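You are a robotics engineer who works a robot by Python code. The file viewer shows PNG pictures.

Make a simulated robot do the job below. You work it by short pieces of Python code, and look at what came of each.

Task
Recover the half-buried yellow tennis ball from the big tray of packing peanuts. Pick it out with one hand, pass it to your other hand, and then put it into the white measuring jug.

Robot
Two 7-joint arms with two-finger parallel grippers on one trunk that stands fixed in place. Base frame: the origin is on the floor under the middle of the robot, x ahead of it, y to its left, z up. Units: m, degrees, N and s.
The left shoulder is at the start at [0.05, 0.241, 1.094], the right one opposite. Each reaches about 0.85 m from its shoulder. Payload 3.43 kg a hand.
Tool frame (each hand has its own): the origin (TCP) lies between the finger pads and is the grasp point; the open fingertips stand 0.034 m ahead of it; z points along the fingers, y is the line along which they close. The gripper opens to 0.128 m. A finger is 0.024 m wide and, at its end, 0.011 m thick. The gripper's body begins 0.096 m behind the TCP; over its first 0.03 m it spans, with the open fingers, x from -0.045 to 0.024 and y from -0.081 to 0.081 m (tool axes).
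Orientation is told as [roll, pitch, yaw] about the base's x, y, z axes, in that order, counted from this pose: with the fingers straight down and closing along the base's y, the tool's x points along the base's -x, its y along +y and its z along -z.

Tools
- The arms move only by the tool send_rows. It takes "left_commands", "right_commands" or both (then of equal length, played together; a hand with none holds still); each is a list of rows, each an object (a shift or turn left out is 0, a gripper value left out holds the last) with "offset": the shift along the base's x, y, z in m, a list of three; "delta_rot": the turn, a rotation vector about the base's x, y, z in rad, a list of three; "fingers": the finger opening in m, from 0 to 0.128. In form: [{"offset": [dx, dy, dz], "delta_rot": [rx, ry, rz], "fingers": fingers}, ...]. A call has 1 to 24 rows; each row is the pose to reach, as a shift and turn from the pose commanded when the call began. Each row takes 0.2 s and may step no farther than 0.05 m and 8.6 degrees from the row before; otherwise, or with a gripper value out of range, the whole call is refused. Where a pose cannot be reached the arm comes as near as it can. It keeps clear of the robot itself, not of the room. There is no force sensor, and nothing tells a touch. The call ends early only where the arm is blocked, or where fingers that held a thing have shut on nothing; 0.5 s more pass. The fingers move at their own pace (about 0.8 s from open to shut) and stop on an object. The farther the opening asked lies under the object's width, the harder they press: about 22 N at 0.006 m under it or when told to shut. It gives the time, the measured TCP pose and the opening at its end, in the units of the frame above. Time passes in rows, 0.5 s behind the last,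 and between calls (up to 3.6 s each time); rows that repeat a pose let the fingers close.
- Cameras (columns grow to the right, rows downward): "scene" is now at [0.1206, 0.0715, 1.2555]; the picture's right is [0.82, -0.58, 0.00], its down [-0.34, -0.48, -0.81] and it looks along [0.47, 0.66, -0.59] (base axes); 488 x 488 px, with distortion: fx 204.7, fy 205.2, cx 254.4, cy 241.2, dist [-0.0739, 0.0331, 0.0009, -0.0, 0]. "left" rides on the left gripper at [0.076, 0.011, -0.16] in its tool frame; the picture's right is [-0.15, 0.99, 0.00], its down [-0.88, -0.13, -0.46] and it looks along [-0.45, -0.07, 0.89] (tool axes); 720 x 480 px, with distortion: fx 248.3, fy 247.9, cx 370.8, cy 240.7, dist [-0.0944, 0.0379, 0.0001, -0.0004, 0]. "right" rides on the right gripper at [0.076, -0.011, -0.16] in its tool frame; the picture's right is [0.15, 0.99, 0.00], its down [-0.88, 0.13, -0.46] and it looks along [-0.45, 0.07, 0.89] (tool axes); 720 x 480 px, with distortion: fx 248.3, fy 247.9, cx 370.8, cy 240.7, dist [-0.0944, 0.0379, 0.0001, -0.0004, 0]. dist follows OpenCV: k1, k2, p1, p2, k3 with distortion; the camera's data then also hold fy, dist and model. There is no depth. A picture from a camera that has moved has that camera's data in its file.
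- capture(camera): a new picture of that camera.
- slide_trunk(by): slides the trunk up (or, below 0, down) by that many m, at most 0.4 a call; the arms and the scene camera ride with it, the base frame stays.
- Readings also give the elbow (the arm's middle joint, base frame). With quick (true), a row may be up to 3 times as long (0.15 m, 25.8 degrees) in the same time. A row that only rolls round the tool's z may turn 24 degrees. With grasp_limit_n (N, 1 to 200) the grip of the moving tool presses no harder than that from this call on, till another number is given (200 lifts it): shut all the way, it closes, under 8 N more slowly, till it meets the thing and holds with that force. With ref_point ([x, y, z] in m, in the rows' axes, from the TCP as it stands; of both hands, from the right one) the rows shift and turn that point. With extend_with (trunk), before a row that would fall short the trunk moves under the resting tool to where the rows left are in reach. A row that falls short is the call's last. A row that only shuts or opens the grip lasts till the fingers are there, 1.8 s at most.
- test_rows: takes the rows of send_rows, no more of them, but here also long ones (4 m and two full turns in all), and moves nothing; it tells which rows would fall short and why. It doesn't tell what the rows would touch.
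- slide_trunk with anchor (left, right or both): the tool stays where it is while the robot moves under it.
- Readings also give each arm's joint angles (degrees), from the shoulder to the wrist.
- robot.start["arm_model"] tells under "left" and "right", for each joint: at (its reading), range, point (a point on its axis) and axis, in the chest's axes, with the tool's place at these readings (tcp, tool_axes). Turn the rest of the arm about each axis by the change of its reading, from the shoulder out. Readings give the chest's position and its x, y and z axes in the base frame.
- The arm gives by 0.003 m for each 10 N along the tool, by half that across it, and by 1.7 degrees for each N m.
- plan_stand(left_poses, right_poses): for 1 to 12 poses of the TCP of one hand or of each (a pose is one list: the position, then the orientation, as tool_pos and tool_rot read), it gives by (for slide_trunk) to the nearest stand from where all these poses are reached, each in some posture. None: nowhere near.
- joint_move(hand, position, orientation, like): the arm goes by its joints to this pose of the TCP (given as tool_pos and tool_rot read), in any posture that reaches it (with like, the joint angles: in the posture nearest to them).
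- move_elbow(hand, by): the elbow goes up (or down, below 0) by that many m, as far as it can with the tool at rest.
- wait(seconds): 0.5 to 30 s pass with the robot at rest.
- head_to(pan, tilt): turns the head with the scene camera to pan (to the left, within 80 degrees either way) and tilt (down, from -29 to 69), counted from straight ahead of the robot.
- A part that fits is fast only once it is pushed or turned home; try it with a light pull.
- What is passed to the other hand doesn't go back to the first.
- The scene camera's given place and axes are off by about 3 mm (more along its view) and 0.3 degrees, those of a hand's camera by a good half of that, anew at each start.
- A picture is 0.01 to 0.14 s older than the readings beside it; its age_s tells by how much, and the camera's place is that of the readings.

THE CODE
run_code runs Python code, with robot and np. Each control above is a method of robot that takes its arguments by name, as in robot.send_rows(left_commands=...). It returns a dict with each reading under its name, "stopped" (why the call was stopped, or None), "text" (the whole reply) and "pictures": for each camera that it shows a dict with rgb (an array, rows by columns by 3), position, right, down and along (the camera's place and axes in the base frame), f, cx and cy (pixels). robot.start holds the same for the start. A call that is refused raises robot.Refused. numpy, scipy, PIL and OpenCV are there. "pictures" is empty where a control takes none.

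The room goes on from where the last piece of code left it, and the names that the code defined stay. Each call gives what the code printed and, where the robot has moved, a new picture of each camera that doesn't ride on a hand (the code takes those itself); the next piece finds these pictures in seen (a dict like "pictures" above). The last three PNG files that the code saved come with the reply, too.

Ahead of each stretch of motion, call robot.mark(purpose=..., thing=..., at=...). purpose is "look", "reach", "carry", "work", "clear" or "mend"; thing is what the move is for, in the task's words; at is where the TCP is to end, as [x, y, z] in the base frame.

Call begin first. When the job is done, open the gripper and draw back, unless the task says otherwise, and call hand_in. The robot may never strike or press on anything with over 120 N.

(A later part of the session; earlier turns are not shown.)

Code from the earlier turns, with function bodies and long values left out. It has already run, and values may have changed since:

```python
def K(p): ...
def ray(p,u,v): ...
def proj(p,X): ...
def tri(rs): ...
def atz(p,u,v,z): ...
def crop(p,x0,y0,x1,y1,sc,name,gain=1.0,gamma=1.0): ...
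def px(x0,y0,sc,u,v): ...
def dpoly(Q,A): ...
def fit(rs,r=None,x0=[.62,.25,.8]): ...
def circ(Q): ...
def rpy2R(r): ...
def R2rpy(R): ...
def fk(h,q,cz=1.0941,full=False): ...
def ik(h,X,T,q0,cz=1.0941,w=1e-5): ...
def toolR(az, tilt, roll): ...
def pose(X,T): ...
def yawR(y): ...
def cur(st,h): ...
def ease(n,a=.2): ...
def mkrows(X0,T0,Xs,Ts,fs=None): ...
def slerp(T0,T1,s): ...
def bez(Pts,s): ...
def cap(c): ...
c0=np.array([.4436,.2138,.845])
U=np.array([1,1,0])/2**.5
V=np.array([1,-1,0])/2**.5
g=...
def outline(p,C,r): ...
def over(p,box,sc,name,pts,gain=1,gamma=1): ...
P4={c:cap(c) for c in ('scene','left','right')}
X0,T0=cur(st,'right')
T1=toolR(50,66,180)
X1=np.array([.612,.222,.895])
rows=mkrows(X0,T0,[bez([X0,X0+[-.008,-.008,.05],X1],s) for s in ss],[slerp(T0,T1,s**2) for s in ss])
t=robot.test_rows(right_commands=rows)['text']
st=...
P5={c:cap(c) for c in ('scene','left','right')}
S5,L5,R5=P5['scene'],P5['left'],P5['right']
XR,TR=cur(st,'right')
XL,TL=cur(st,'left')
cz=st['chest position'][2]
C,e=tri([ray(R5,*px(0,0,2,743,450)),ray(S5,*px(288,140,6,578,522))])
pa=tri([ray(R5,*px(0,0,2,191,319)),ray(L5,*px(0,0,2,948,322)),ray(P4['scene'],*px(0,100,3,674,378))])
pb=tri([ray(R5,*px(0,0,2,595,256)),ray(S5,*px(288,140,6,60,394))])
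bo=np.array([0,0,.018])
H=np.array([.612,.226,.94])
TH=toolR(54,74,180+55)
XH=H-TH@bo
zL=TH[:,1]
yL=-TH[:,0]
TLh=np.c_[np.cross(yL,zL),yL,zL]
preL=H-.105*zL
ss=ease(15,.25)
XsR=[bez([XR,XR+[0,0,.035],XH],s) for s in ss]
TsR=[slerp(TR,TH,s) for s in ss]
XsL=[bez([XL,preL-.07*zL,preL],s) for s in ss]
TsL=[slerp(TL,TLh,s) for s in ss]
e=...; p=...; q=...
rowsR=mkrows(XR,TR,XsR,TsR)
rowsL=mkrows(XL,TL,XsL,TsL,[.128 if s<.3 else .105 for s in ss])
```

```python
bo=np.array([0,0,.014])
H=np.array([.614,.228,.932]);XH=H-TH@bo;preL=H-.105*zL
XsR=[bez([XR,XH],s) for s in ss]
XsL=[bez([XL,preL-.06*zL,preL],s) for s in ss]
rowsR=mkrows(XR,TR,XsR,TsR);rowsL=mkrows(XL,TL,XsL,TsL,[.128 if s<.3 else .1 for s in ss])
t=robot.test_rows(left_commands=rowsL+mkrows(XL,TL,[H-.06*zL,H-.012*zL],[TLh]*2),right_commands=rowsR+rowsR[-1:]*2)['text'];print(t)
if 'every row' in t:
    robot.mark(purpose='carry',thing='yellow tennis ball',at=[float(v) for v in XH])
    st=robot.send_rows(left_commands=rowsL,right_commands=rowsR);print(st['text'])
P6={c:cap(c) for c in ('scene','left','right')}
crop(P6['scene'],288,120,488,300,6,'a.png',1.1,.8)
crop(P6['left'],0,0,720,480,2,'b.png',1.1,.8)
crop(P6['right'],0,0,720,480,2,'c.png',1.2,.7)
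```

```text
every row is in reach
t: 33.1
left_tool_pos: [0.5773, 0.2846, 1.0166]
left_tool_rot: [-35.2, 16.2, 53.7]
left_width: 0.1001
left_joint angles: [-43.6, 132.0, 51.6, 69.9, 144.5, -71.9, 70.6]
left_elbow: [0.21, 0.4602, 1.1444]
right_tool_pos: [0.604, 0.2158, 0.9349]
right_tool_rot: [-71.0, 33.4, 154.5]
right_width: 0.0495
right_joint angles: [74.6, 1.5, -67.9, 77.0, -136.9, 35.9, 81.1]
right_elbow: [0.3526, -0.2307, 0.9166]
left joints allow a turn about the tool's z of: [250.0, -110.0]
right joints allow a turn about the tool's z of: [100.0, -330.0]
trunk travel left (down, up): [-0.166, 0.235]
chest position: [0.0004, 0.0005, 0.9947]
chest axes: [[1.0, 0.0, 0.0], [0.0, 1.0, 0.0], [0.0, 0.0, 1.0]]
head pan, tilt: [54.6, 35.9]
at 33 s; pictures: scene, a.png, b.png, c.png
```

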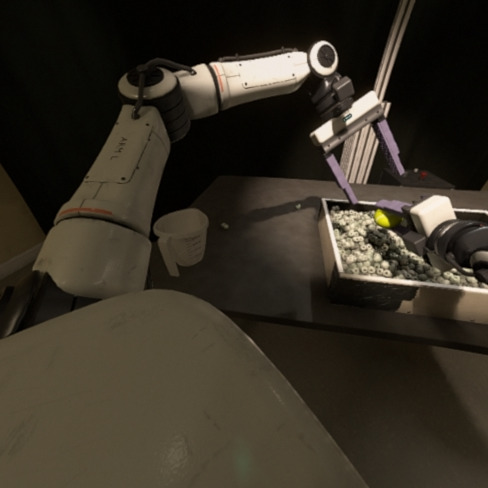

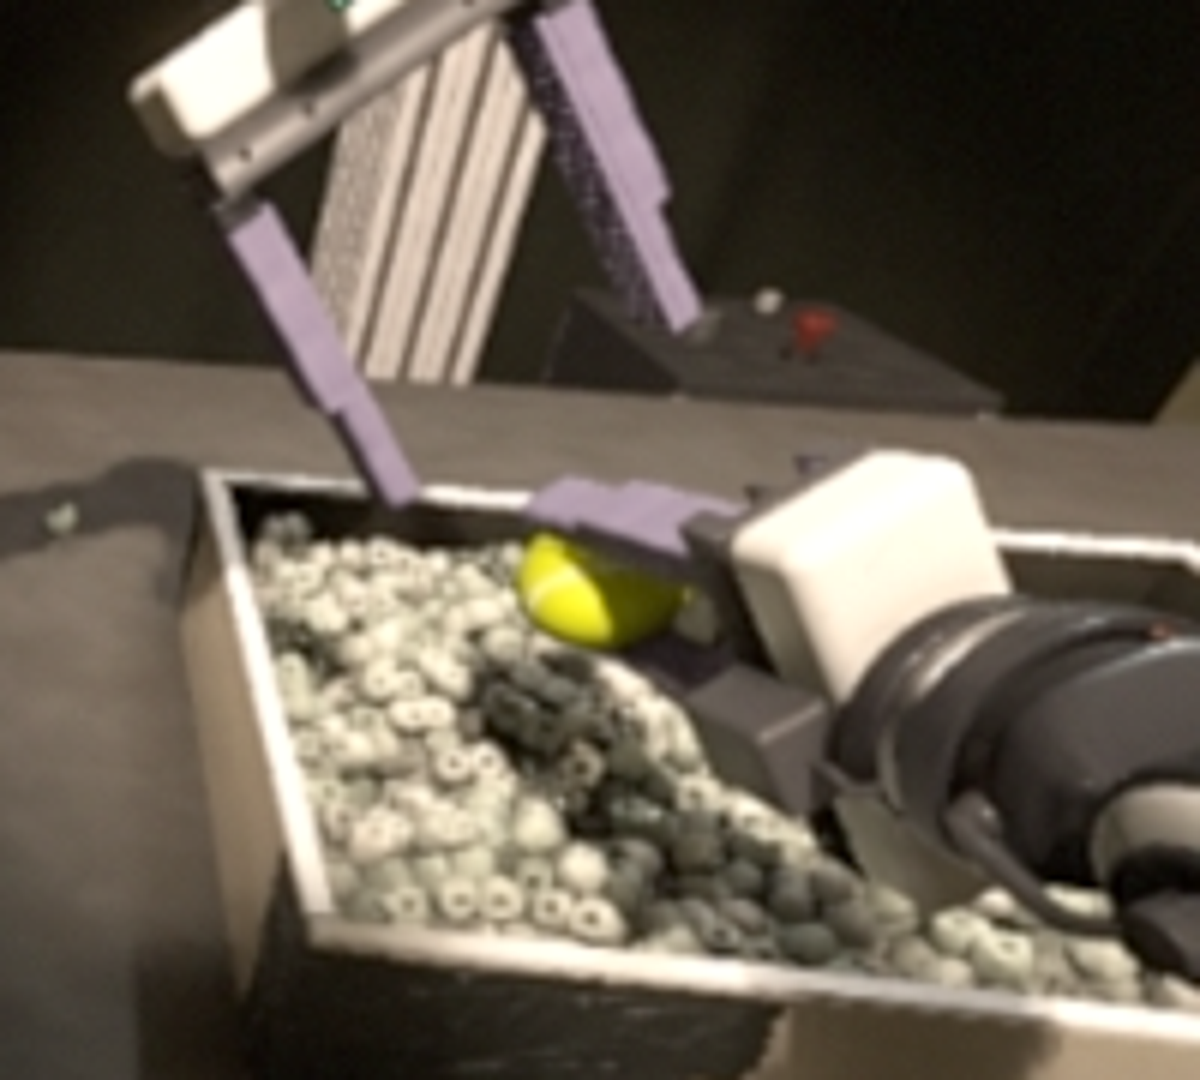

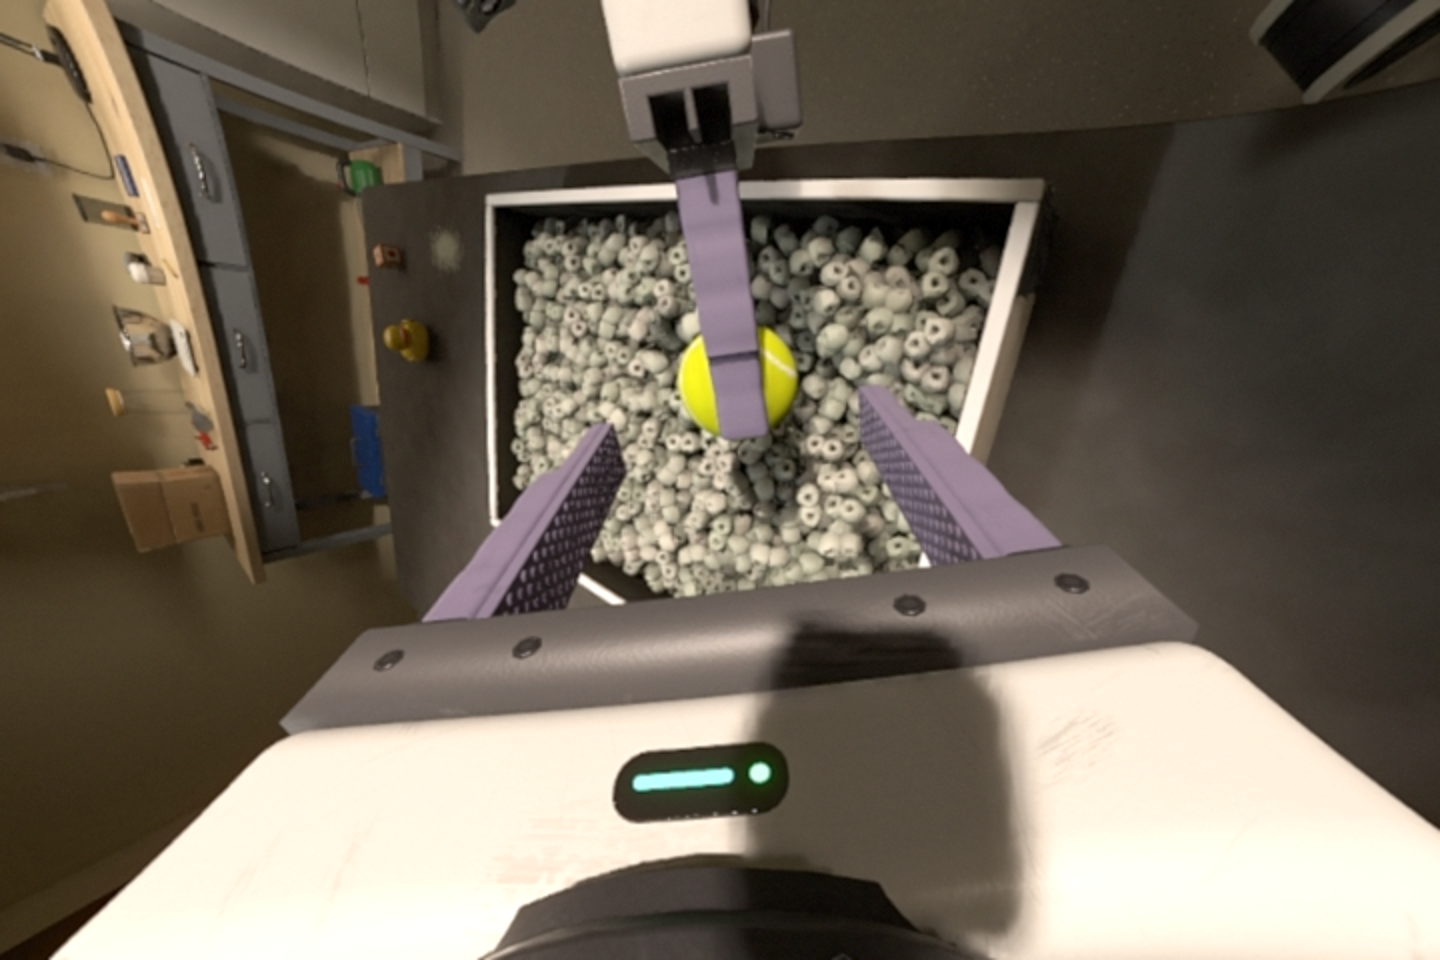

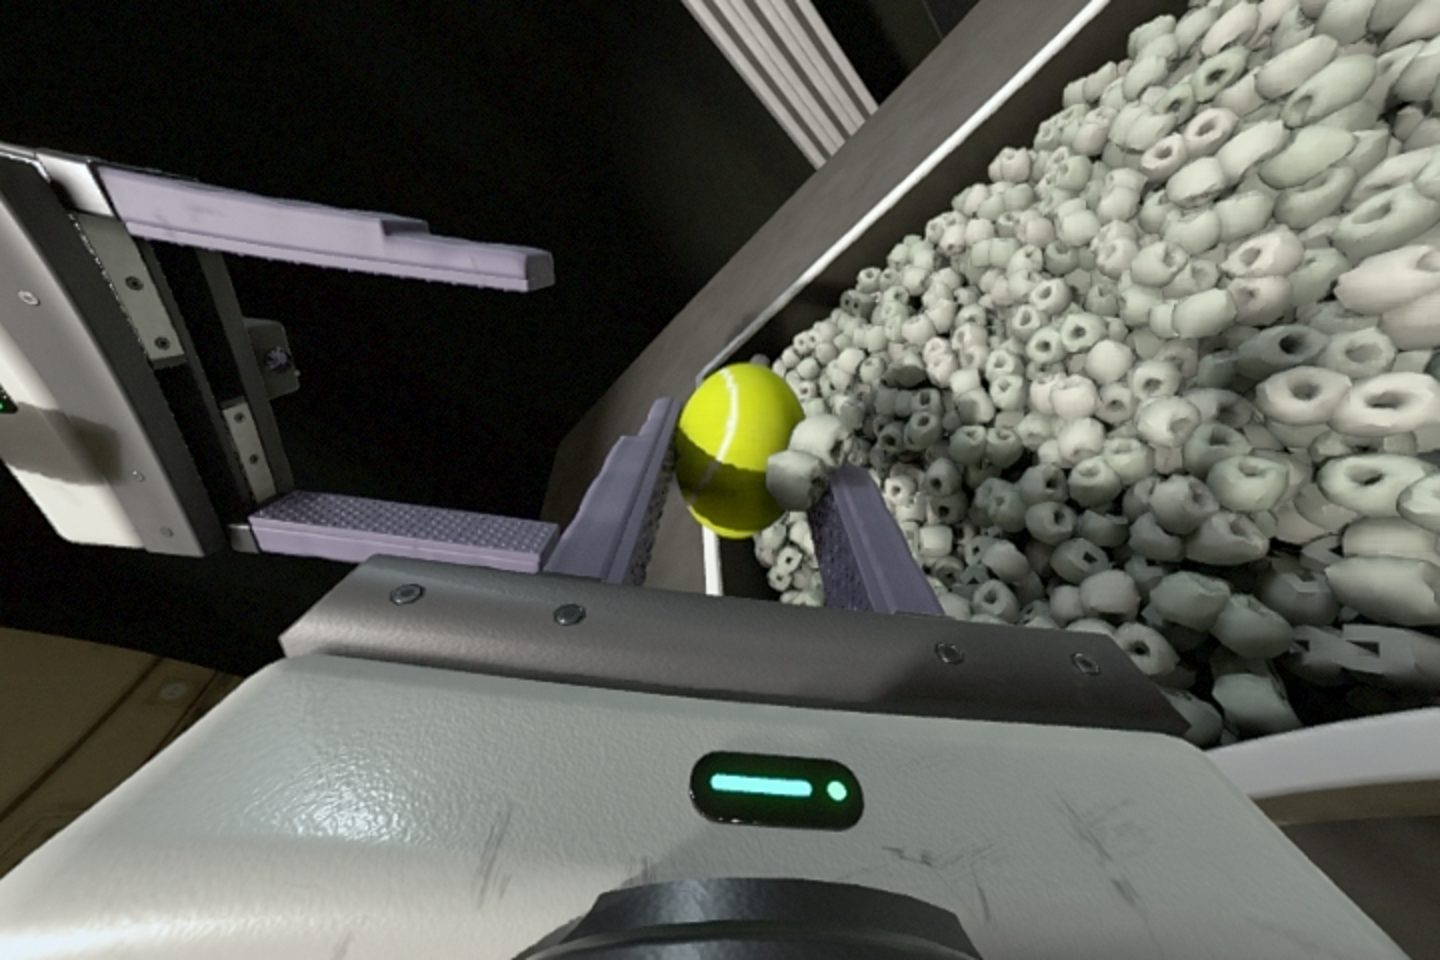

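```python
S6,L6,R6=P6['scene'],P6['left'],P6['right']
XR,TR=cur(st,'right');XL,TL=cur(st,'left')
C,e=tri([ray(R6,*px(0,0,2,741,450)),ray(L6,*px(0,0,2,739,381))]);print(C,e,TR.T@(C-XR))
Pn,e=tri([ray(R6,*px(0,0,2,796,480)),ray(L6,*px(0,0,2,691,327))]);print(Pn,e,TR.T@(Pn-XR))
o,dd=ray(R6,*px(0,0,2,820,438))
for k in np.arange(.15,.2,.005): print((TR.T@(o+k*dd-XR)).round(3),np.linalg.norm(o+k*dd-Pn).round(3))
over(L6,(320,140,420,240),10,'a.png',outline(L6,C,.0335),1,.8)
crop(R6,320,165,450,285,8,'b.png',1.2,.6)
crop(L6,170,80,270,200,8,'c.png',1.3,.7)
```

```text
[0.61333376 0.22378303 0.93328172] [np.float64(0.0004121426382495262), np.float64(0.00041214263824973307)] [0.00327316 0.00021941 0.01194592]
[0.61030262 0.18425635 0.9401393 ] [np.float64(0.007316722627190302), np.float64(0.007316722627190447)] [ 0.01897044  0.01427918 -0.02232493]
[ 0.025  0.021 -0.021] 0.009
[ 0.023  0.022 -0.016] 0.011
[ 0.022  0.023 -0.012] 0.014
[ 0.02   0.024 -0.007] 0.018
[ 0.018  0.025 -0.002] 0.023
[0.016 0.026 0.002] 0.027
[0.015 0.027 0.007] 0.032
[0.013 0.028 0.011] 0.037
[0.011 0.029 0.016] 0.042
[0.01 0.03 0.02] 0.047
[0.008 0.031 0.025] 0.052
at 33 s; pictures: a.png, b.png, c.png
```

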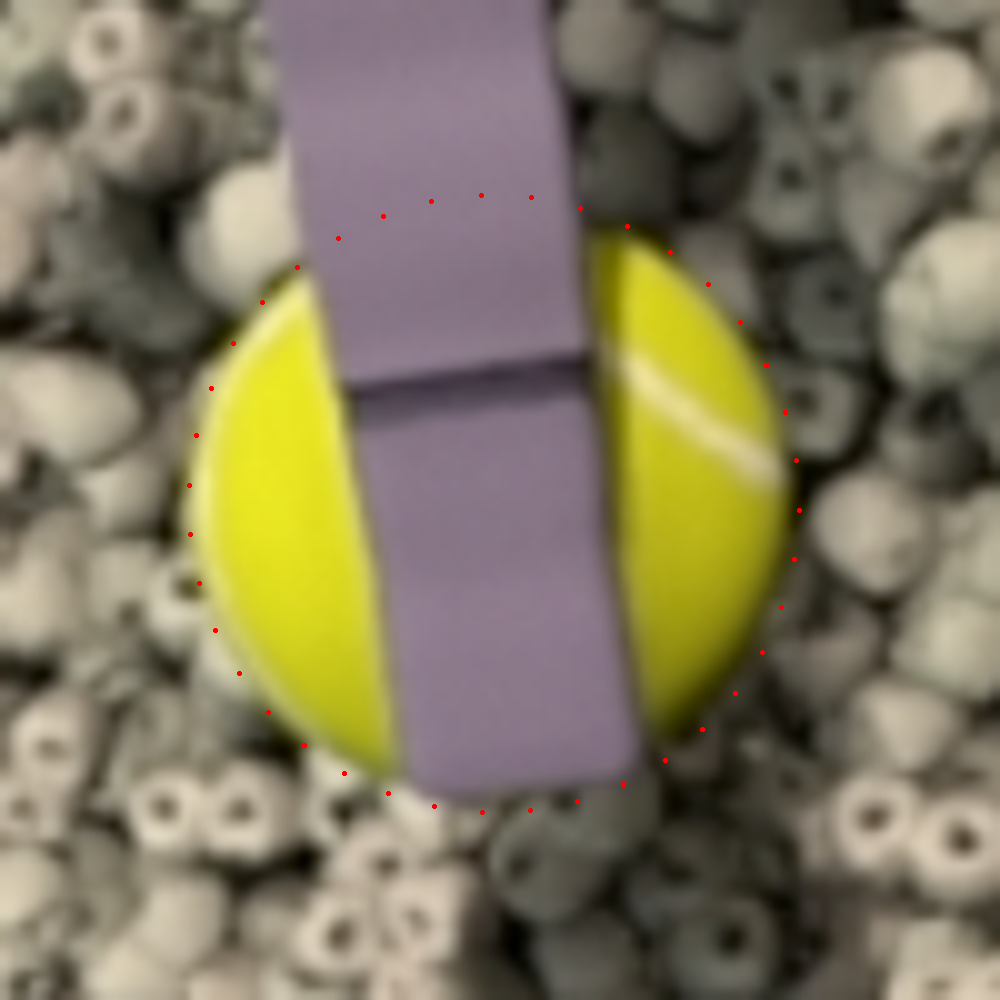

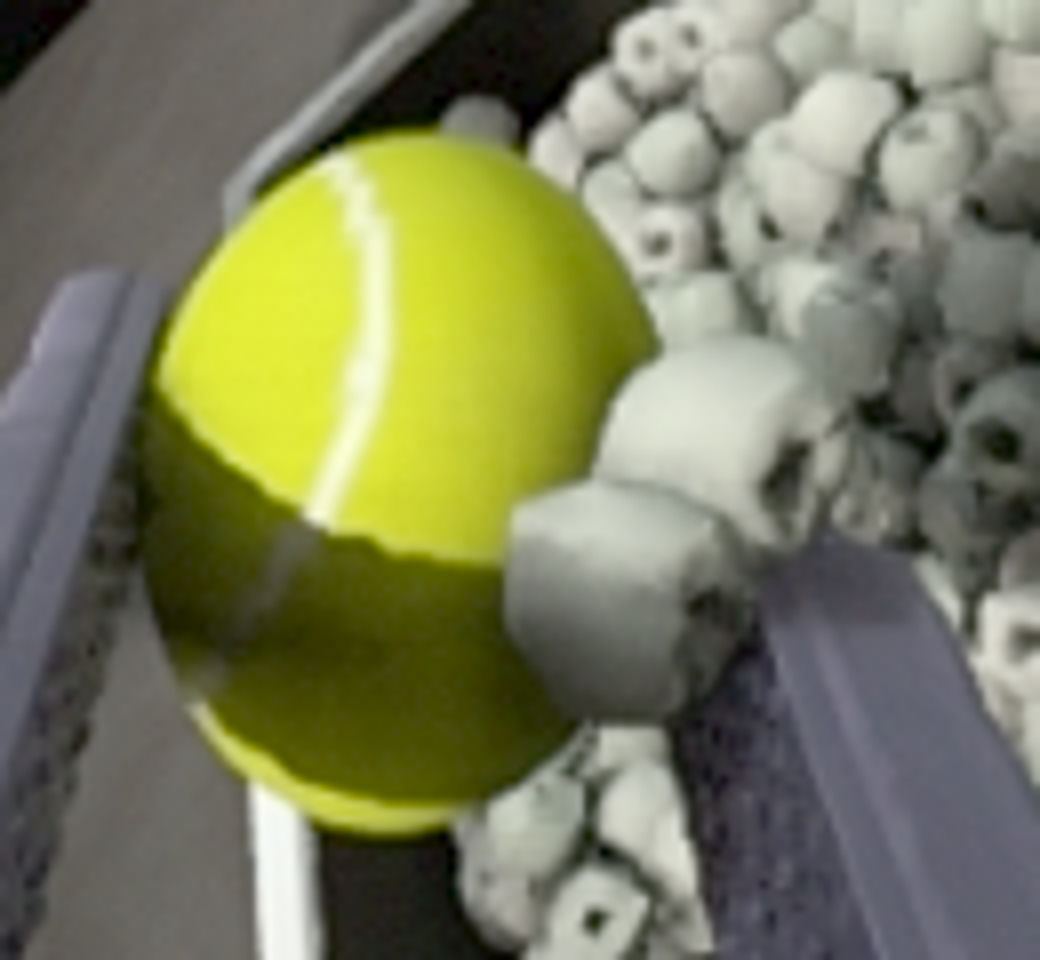

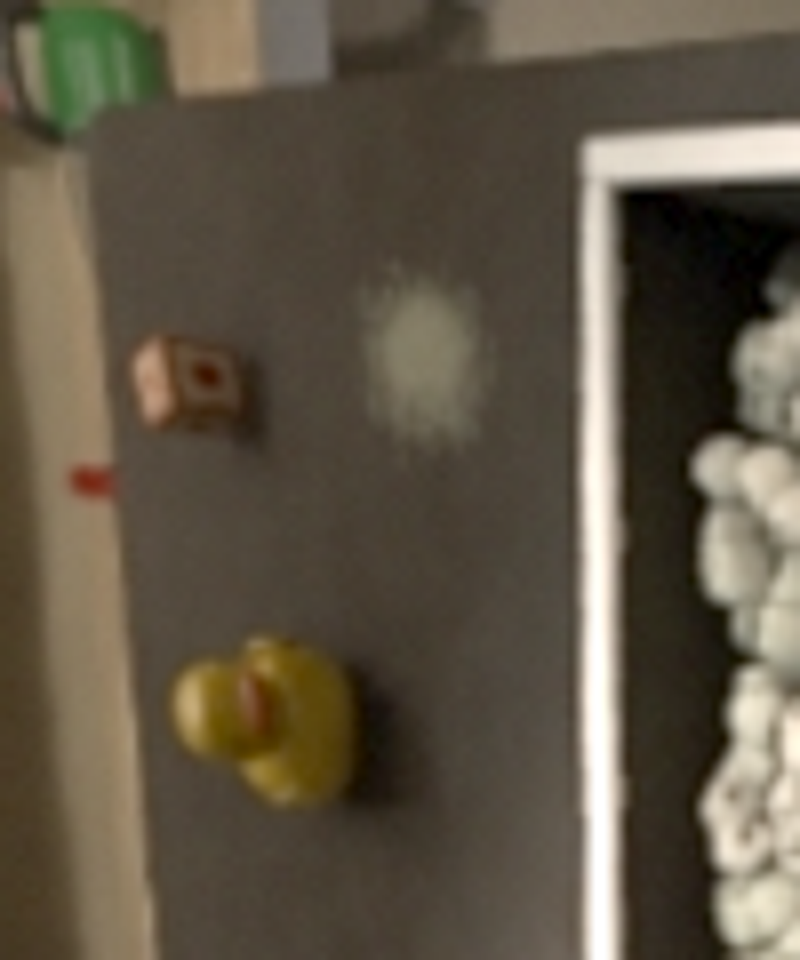

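```python
C=XR+TR@np.array([.0036,0,.0125])
GL=C-.015*TL[:,2]
ss=ease(7,.3)
rows=mkrows(XL,TL,[bez([XL,GL-.04*TL[:,2],GL],s) for s in ss]+[GL],[TL]*8,[.1]*3+[.09]*4+[0.])
t=robot.test_rows(left_commands=rows)['text'];print(t)
if 'every row' in t:
    robot.mark(purpose='reach',thing='yellow tennis ball',at=[float(v) for v in GL])
    st=robot.send_rows(left_commands=rows,grasp_limit_n=7);print(st['text'])
P7={c:cap(c) for c in ('scene','left','right')}
crop(P7['scene'],288,120,488,300,6,'a.png',1.1,.8)
crop(P7['left'],220,80,520,330,4,'b.png',1.1,.8)
crop(P7['right'],220,80,520,330,4,'c.png',1.2,.7)
```

```text
every row is in reach
t: 38.1
left_tool_pos: [0.6079, 0.2331, 0.9445]
left_tool_rot: [-34.8, 16.3, 54.1]
left_width: 0.0497
left_joint angles: [-52.3, 136.9, 51.4, 72.9, 144.4, -59.5, 71.7]
left_elbow: [0.2451, 0.4443, 1.1281]
right_tool_pos: [0.6068, 0.215, 0.9345]
right_tool_rot: [-71.0, 33.5, 154.1]
right_width: 0.0495
right_joint angles: [74.7, 1.6, -67.8, 76.9, -137.0, 35.9, 81.2]
right_elbow: [0.3493, -0.2304, 0.9184]
left joints allow a turn about the tool's z of: [250.0, -110.0]
trunk travel left (down, up): [-0.166, 0.235]
chest position: [0.0004, 0.0006, 0.9947]
chest axes: [[1.0, 0.0, 0.0], [0.0, 1.0, -0.0001], [0.0, 0.0001, 1.0]]
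head pan, tilt: [54.6, 35.9]
at 38 s; pictures: scene, a.png, b.png, c.png
```

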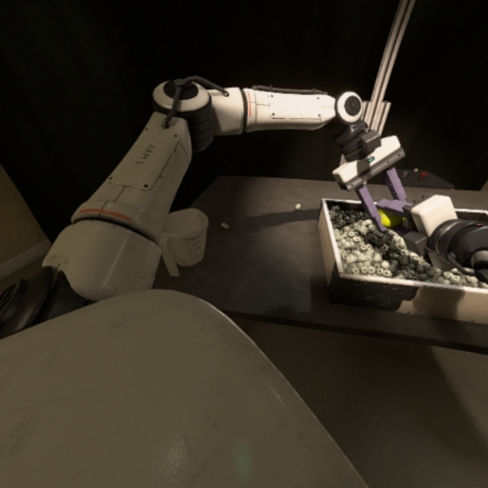

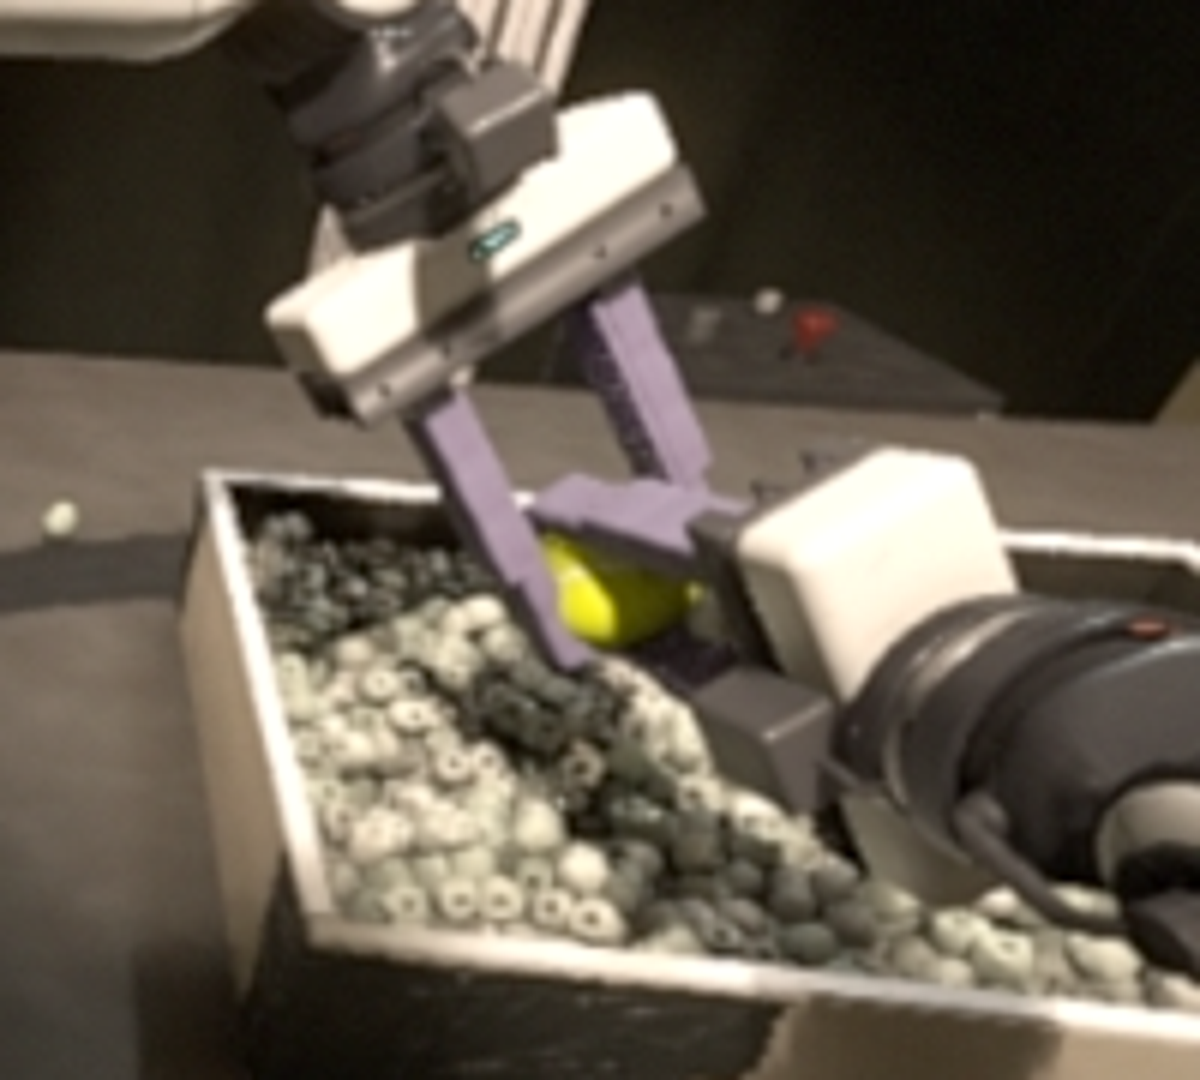

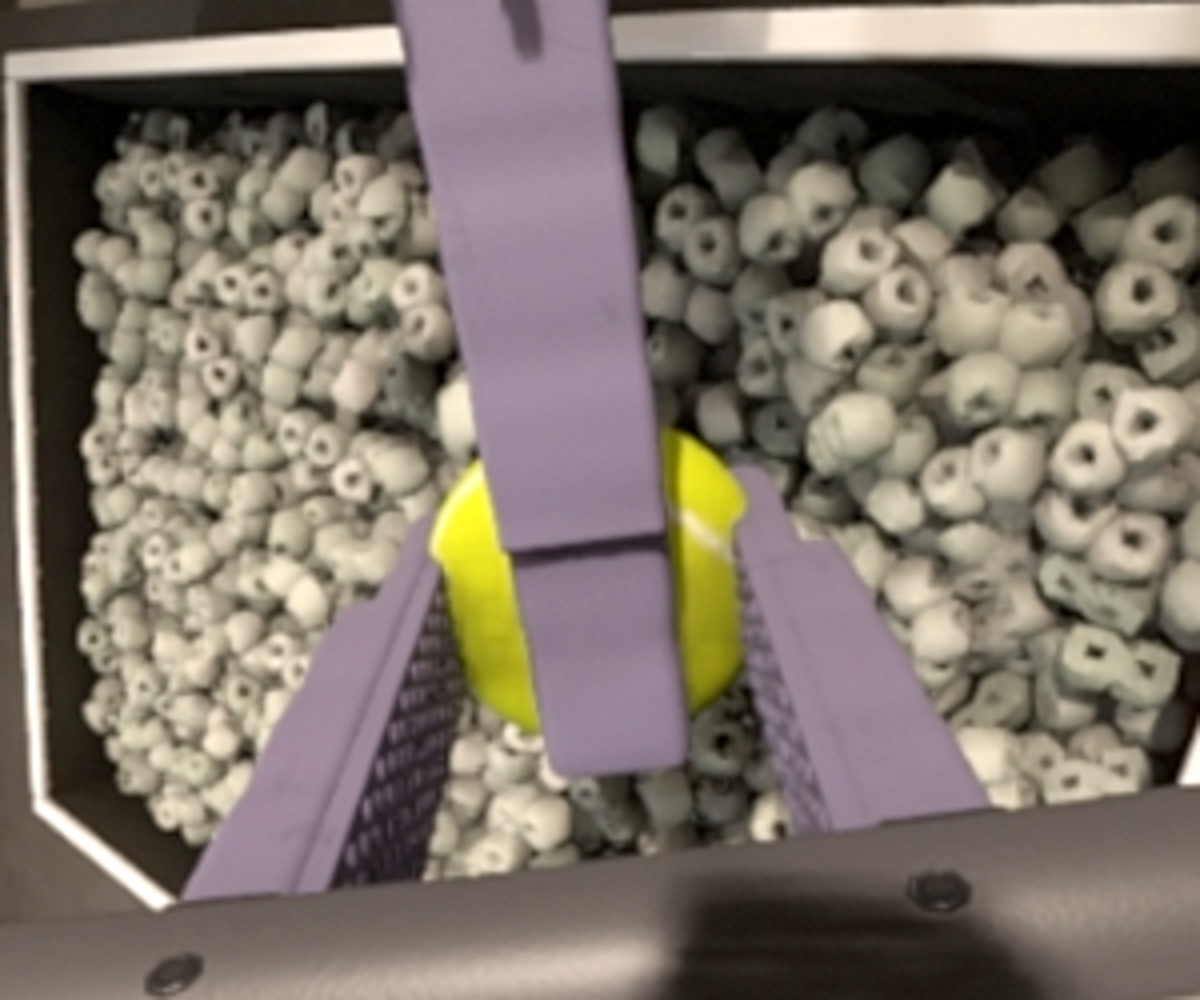

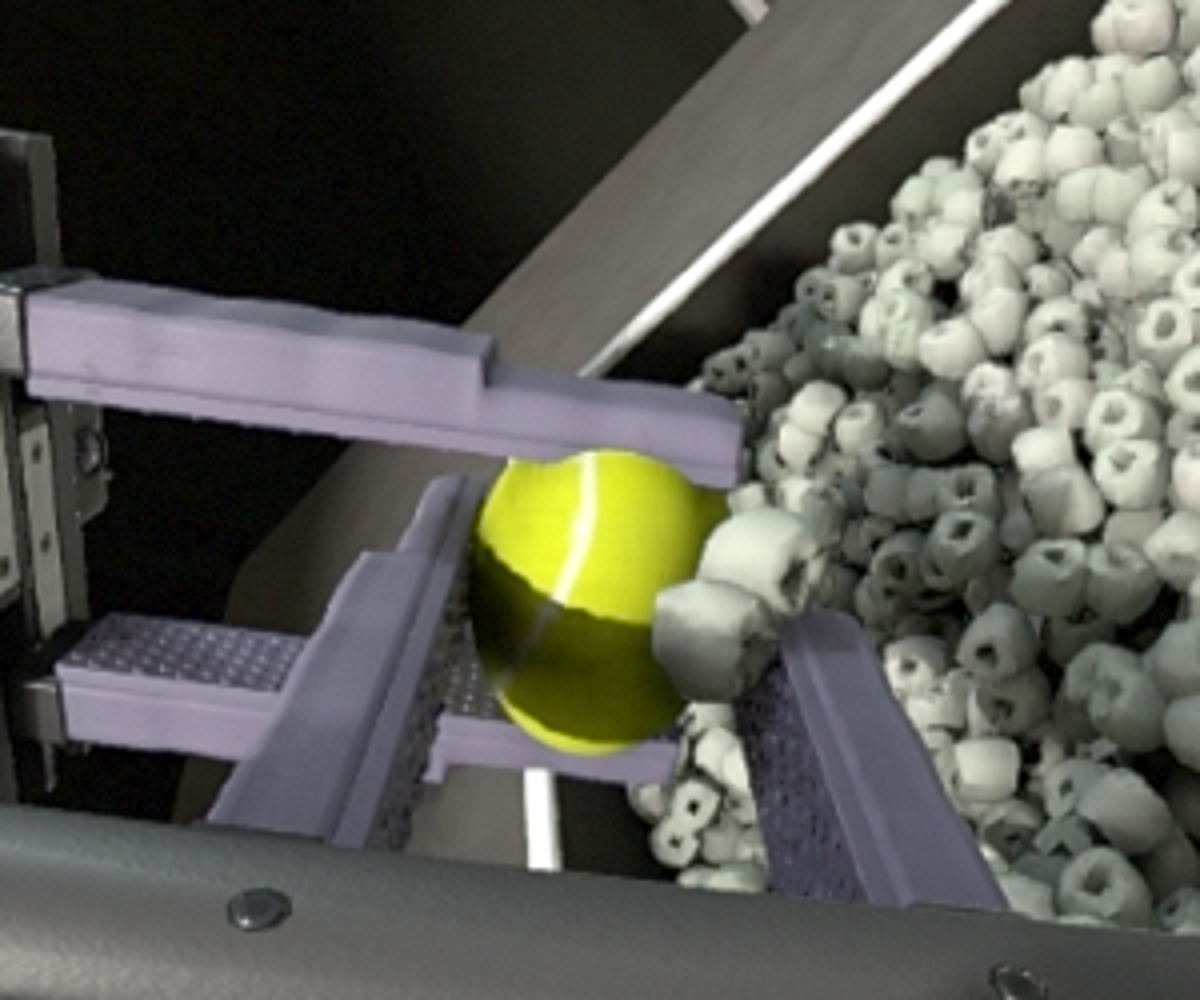

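```python
XR,TR=cur(st,'right')
robot.mark(purpose='clear',thing='yellow tennis ball',at=[float(v) for v in XR])
st=robot.send_rows(right_commands=[{'fingers':f} for f in (.053,.059,.067,.08,.1)]);print(st['text'])
P8={c:cap(c) for c in ('scene','left','right')}
crop(P8['scene'],288,120,488,300,6,'a.png',1.1,.8)
crop(P8['left'],0,0,720,480,2,'b.png',1.1,.8)
crop(P8['right'],220,80,520,330,4,'c.png',1.2,.7)
```

```text
t: 40.5
left_tool_pos: [0.6111, 0.2304, 0.945]
left_tool_rot: [-34.9, 16.3, 53.9]
left_width: 0.0545
left_joint angles: [-52.4, 137.0, 51.5, 72.7, 144.5, -59.4, 71.7]
left_elbow: [0.2504, 0.4435, 1.127]
right_tool_pos: [0.6048, 0.2162, 0.9337]
right_tool_rot: [-70.8, 33.4, 154.6]
right_width: 0.0995
right_joint angles: [74.7, 1.5, -67.9, 76.9, -136.7, 36.1, 81.0]
right_elbow: [0.3493, -0.2304, 0.9184]
right joints allow a turn about the tool's z of: [100.0, -330.0]
trunk travel left (down, up): [-0.166, 0.235]
chest position: [0.0004, 0.0005, 0.9947]
chest axes: [[1.0, 0.0, -0.0001], [0.0, 1.0, 0.0], [0.0001, 0.0, 1.0]]
head pan, tilt: [54.6, 35.9]
at 41 s; pictures: scene, a.png, b.png, c.png
```

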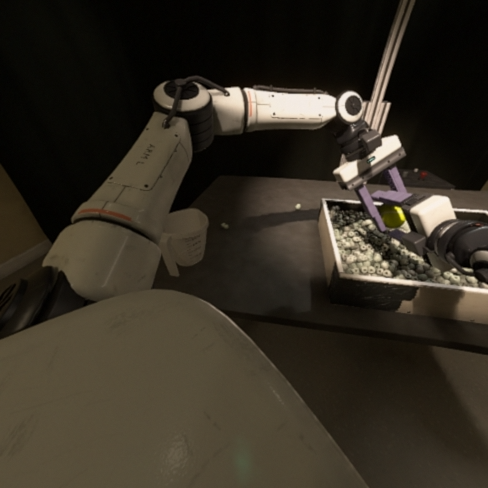

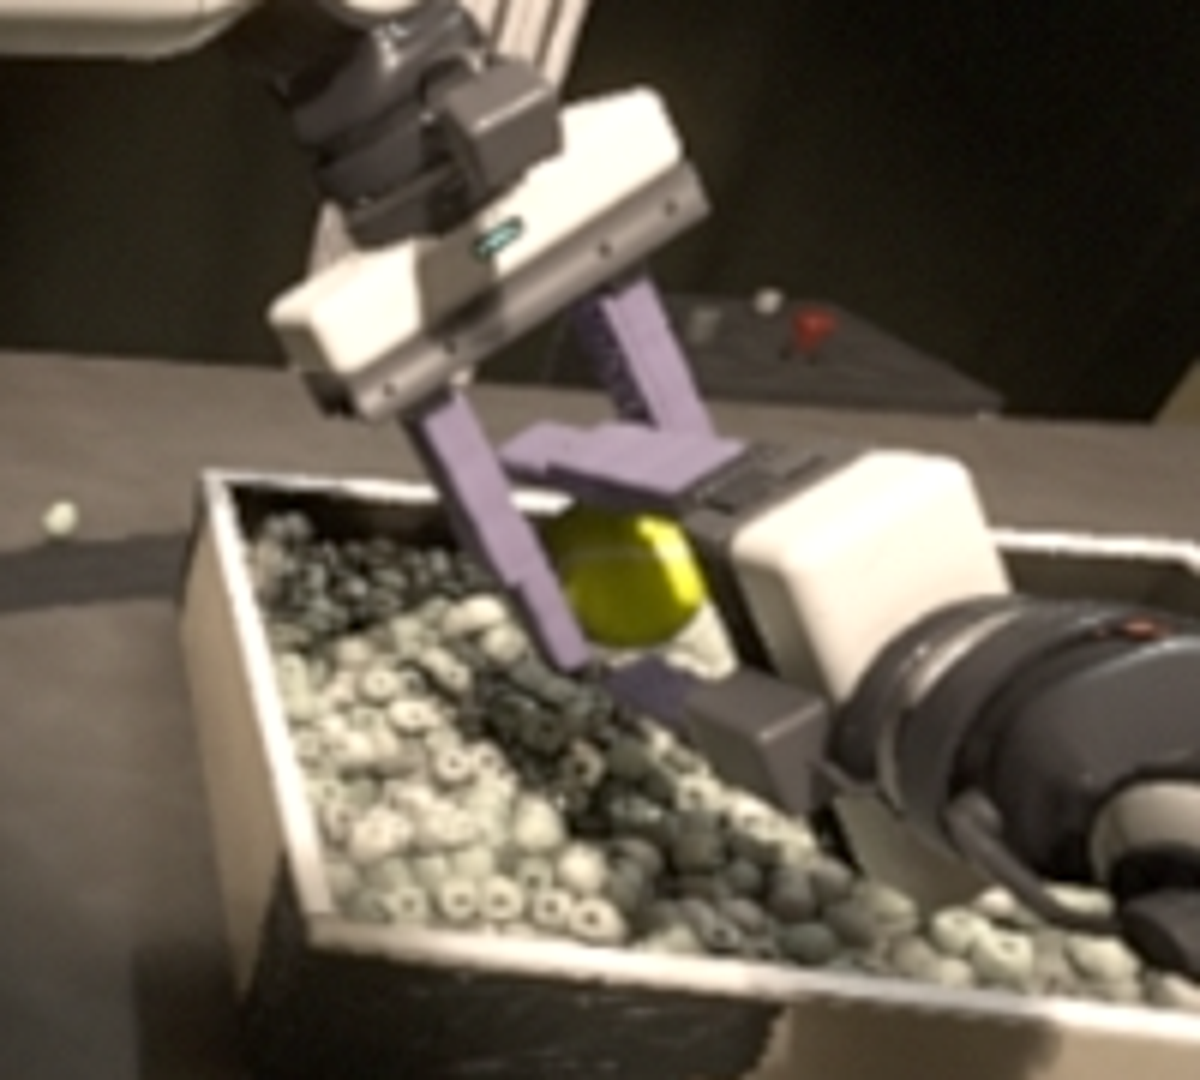

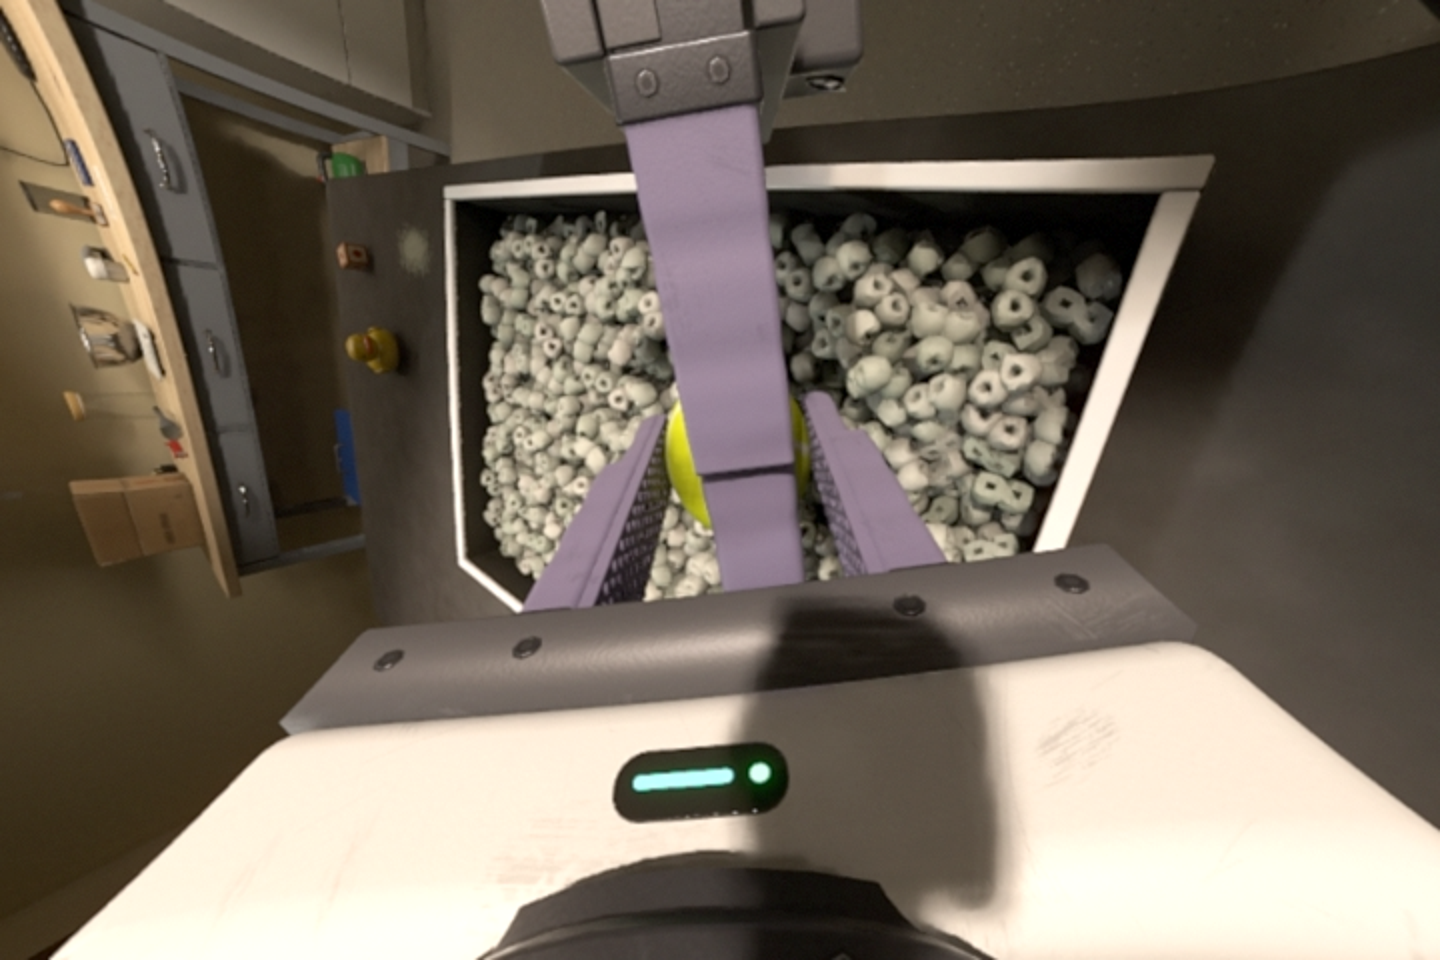

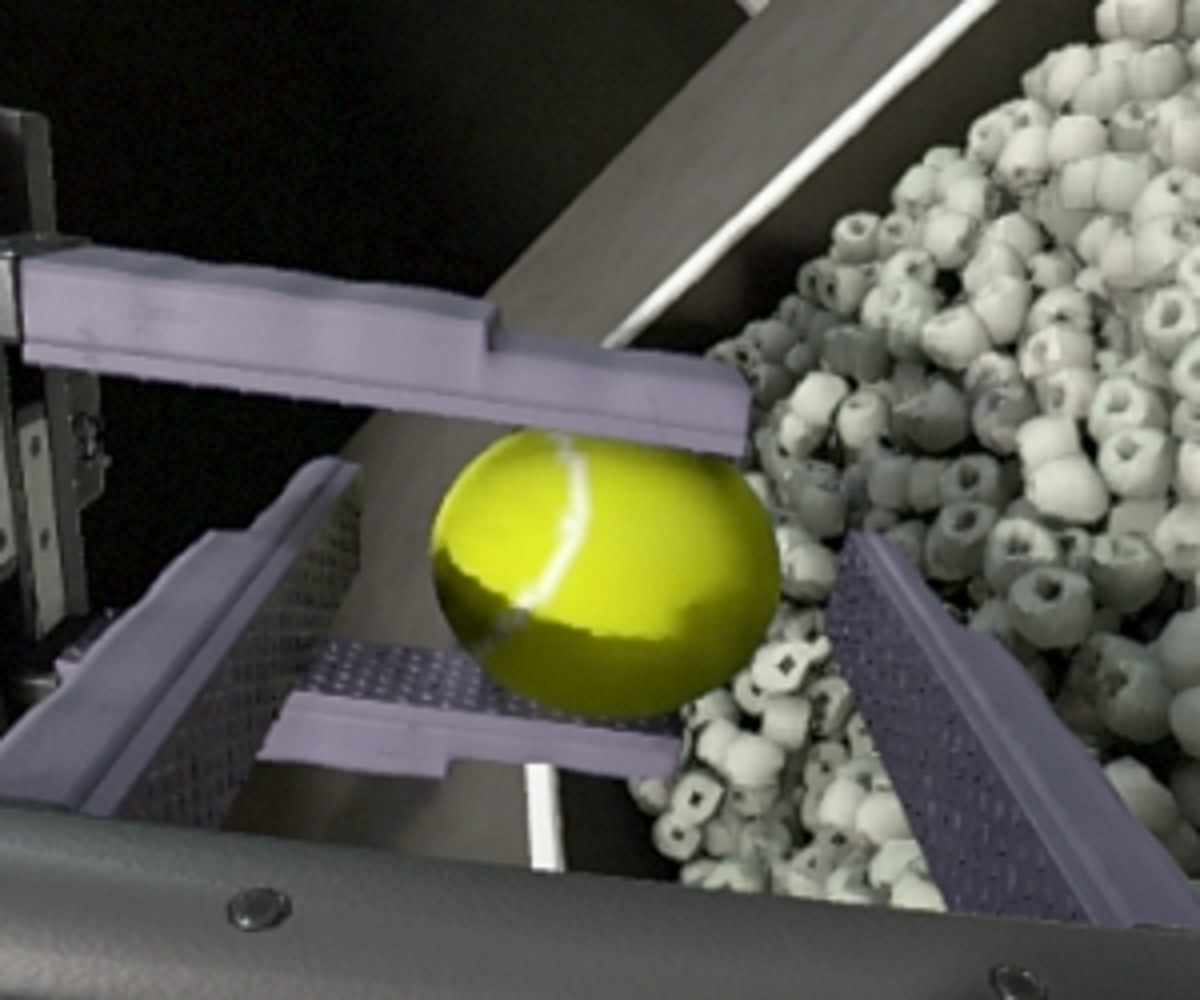

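```python
XR,TR=cur(st,'right')
X1=XR-.11*TR[:,2]+np.array([.0,-.035,.0])
ss=ease(6,.3)
rows=mkrows(XR,TR,[bez([XR,XR-.06*TR[:,2],XR-.1*TR[:,2],X1],s) for s in ss],[TR]*6)
t=robot.test_rows(right_commands=rows)['text'];print(t)
if 'every row' in t:
    robot.mark(purpose='clear',thing='yellow tennis ball',at=[float(v) for v in X1])
    st=robot.send_rows(right_commands=rows);print(st['stopped'],st['right_tool_pos'],st['left_width'])
    XL,TL=cur(st,'left')
    J=np.array([.231,.576,.955]);TJ=yawR(20)
    ss=ease(18,.25)
    Xs=[bez([XL,XL+[-.06,.09,.04],J+[.03,-.03,.05],J],s) for s in ss];Ts=[slerp(TL,TJ,s) for s in ss]
    rows=mkrows(XL,TL,Xs,Ts)
    t=robot.test_rows(left_commands=rows+mkrows(XL,TL,[J-[0,0,.13]],[TJ]))['text'];print(t)
    if 'every row' in t and st['stopped'] is None:
        robot.mark(purpose='carry',thing='yellow tennis ball',at=[.231,.576,.83])
        st=robot.send_rows(left_commands=rows);print(st['text'])
P9={c:cap(c) for c in ('scene','left','right')}
crop(P9['scene'],120,160,250,290,8,'a.png',1.5,.8)
crop(P9['left'],0,0,720,480,2,'b.png',1.1,.8)
crop(P9['right'],0,0,720,480,2,'c.png',1.2,.7)
```

```text
every row is in reach
None [0.5428, 0.0962, 0.9649] 0.0545
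every row is in reach
t: 47.3
left_tool_pos: [0.2295, 0.576, 0.9545]
left_tool_rot: [-0.1, -0.3, 19.9]
left_width: 0.0544
left_joint angles: [44.9, 124.6, -34.1, 99.1, 116.5, -100.7, 9.1]
left_elbow: [-0.0572, 0.5024, 1.1229]
right_tool_pos: [0.543, 0.0965, 0.9648]
right_tool_rot: [-70.8, 33.4, 154.6]
right_width: 0.0995
right_joint angles: [72.3, 24.5, -63.1, 107.7, -133.2, 45.1, 86.4]
right_elbow: [0.3303, -0.3544, 0.916]
left joints allow a turn about the tool's z of: [180.0, -180.0]
trunk travel left (down, up): [-0.166, 0.235]
chest position: [-0.0007, 0.0001, 0.9948]
chest axes: [[1.0, 0.0, 0.0], [0.0, 1.0, -0.0002], [0.0, 0.0002, 1.0]]
head pan, tilt: [54.6, 35.9]
at 47 s; pictures: scene, a.png, b.png, c.png
```

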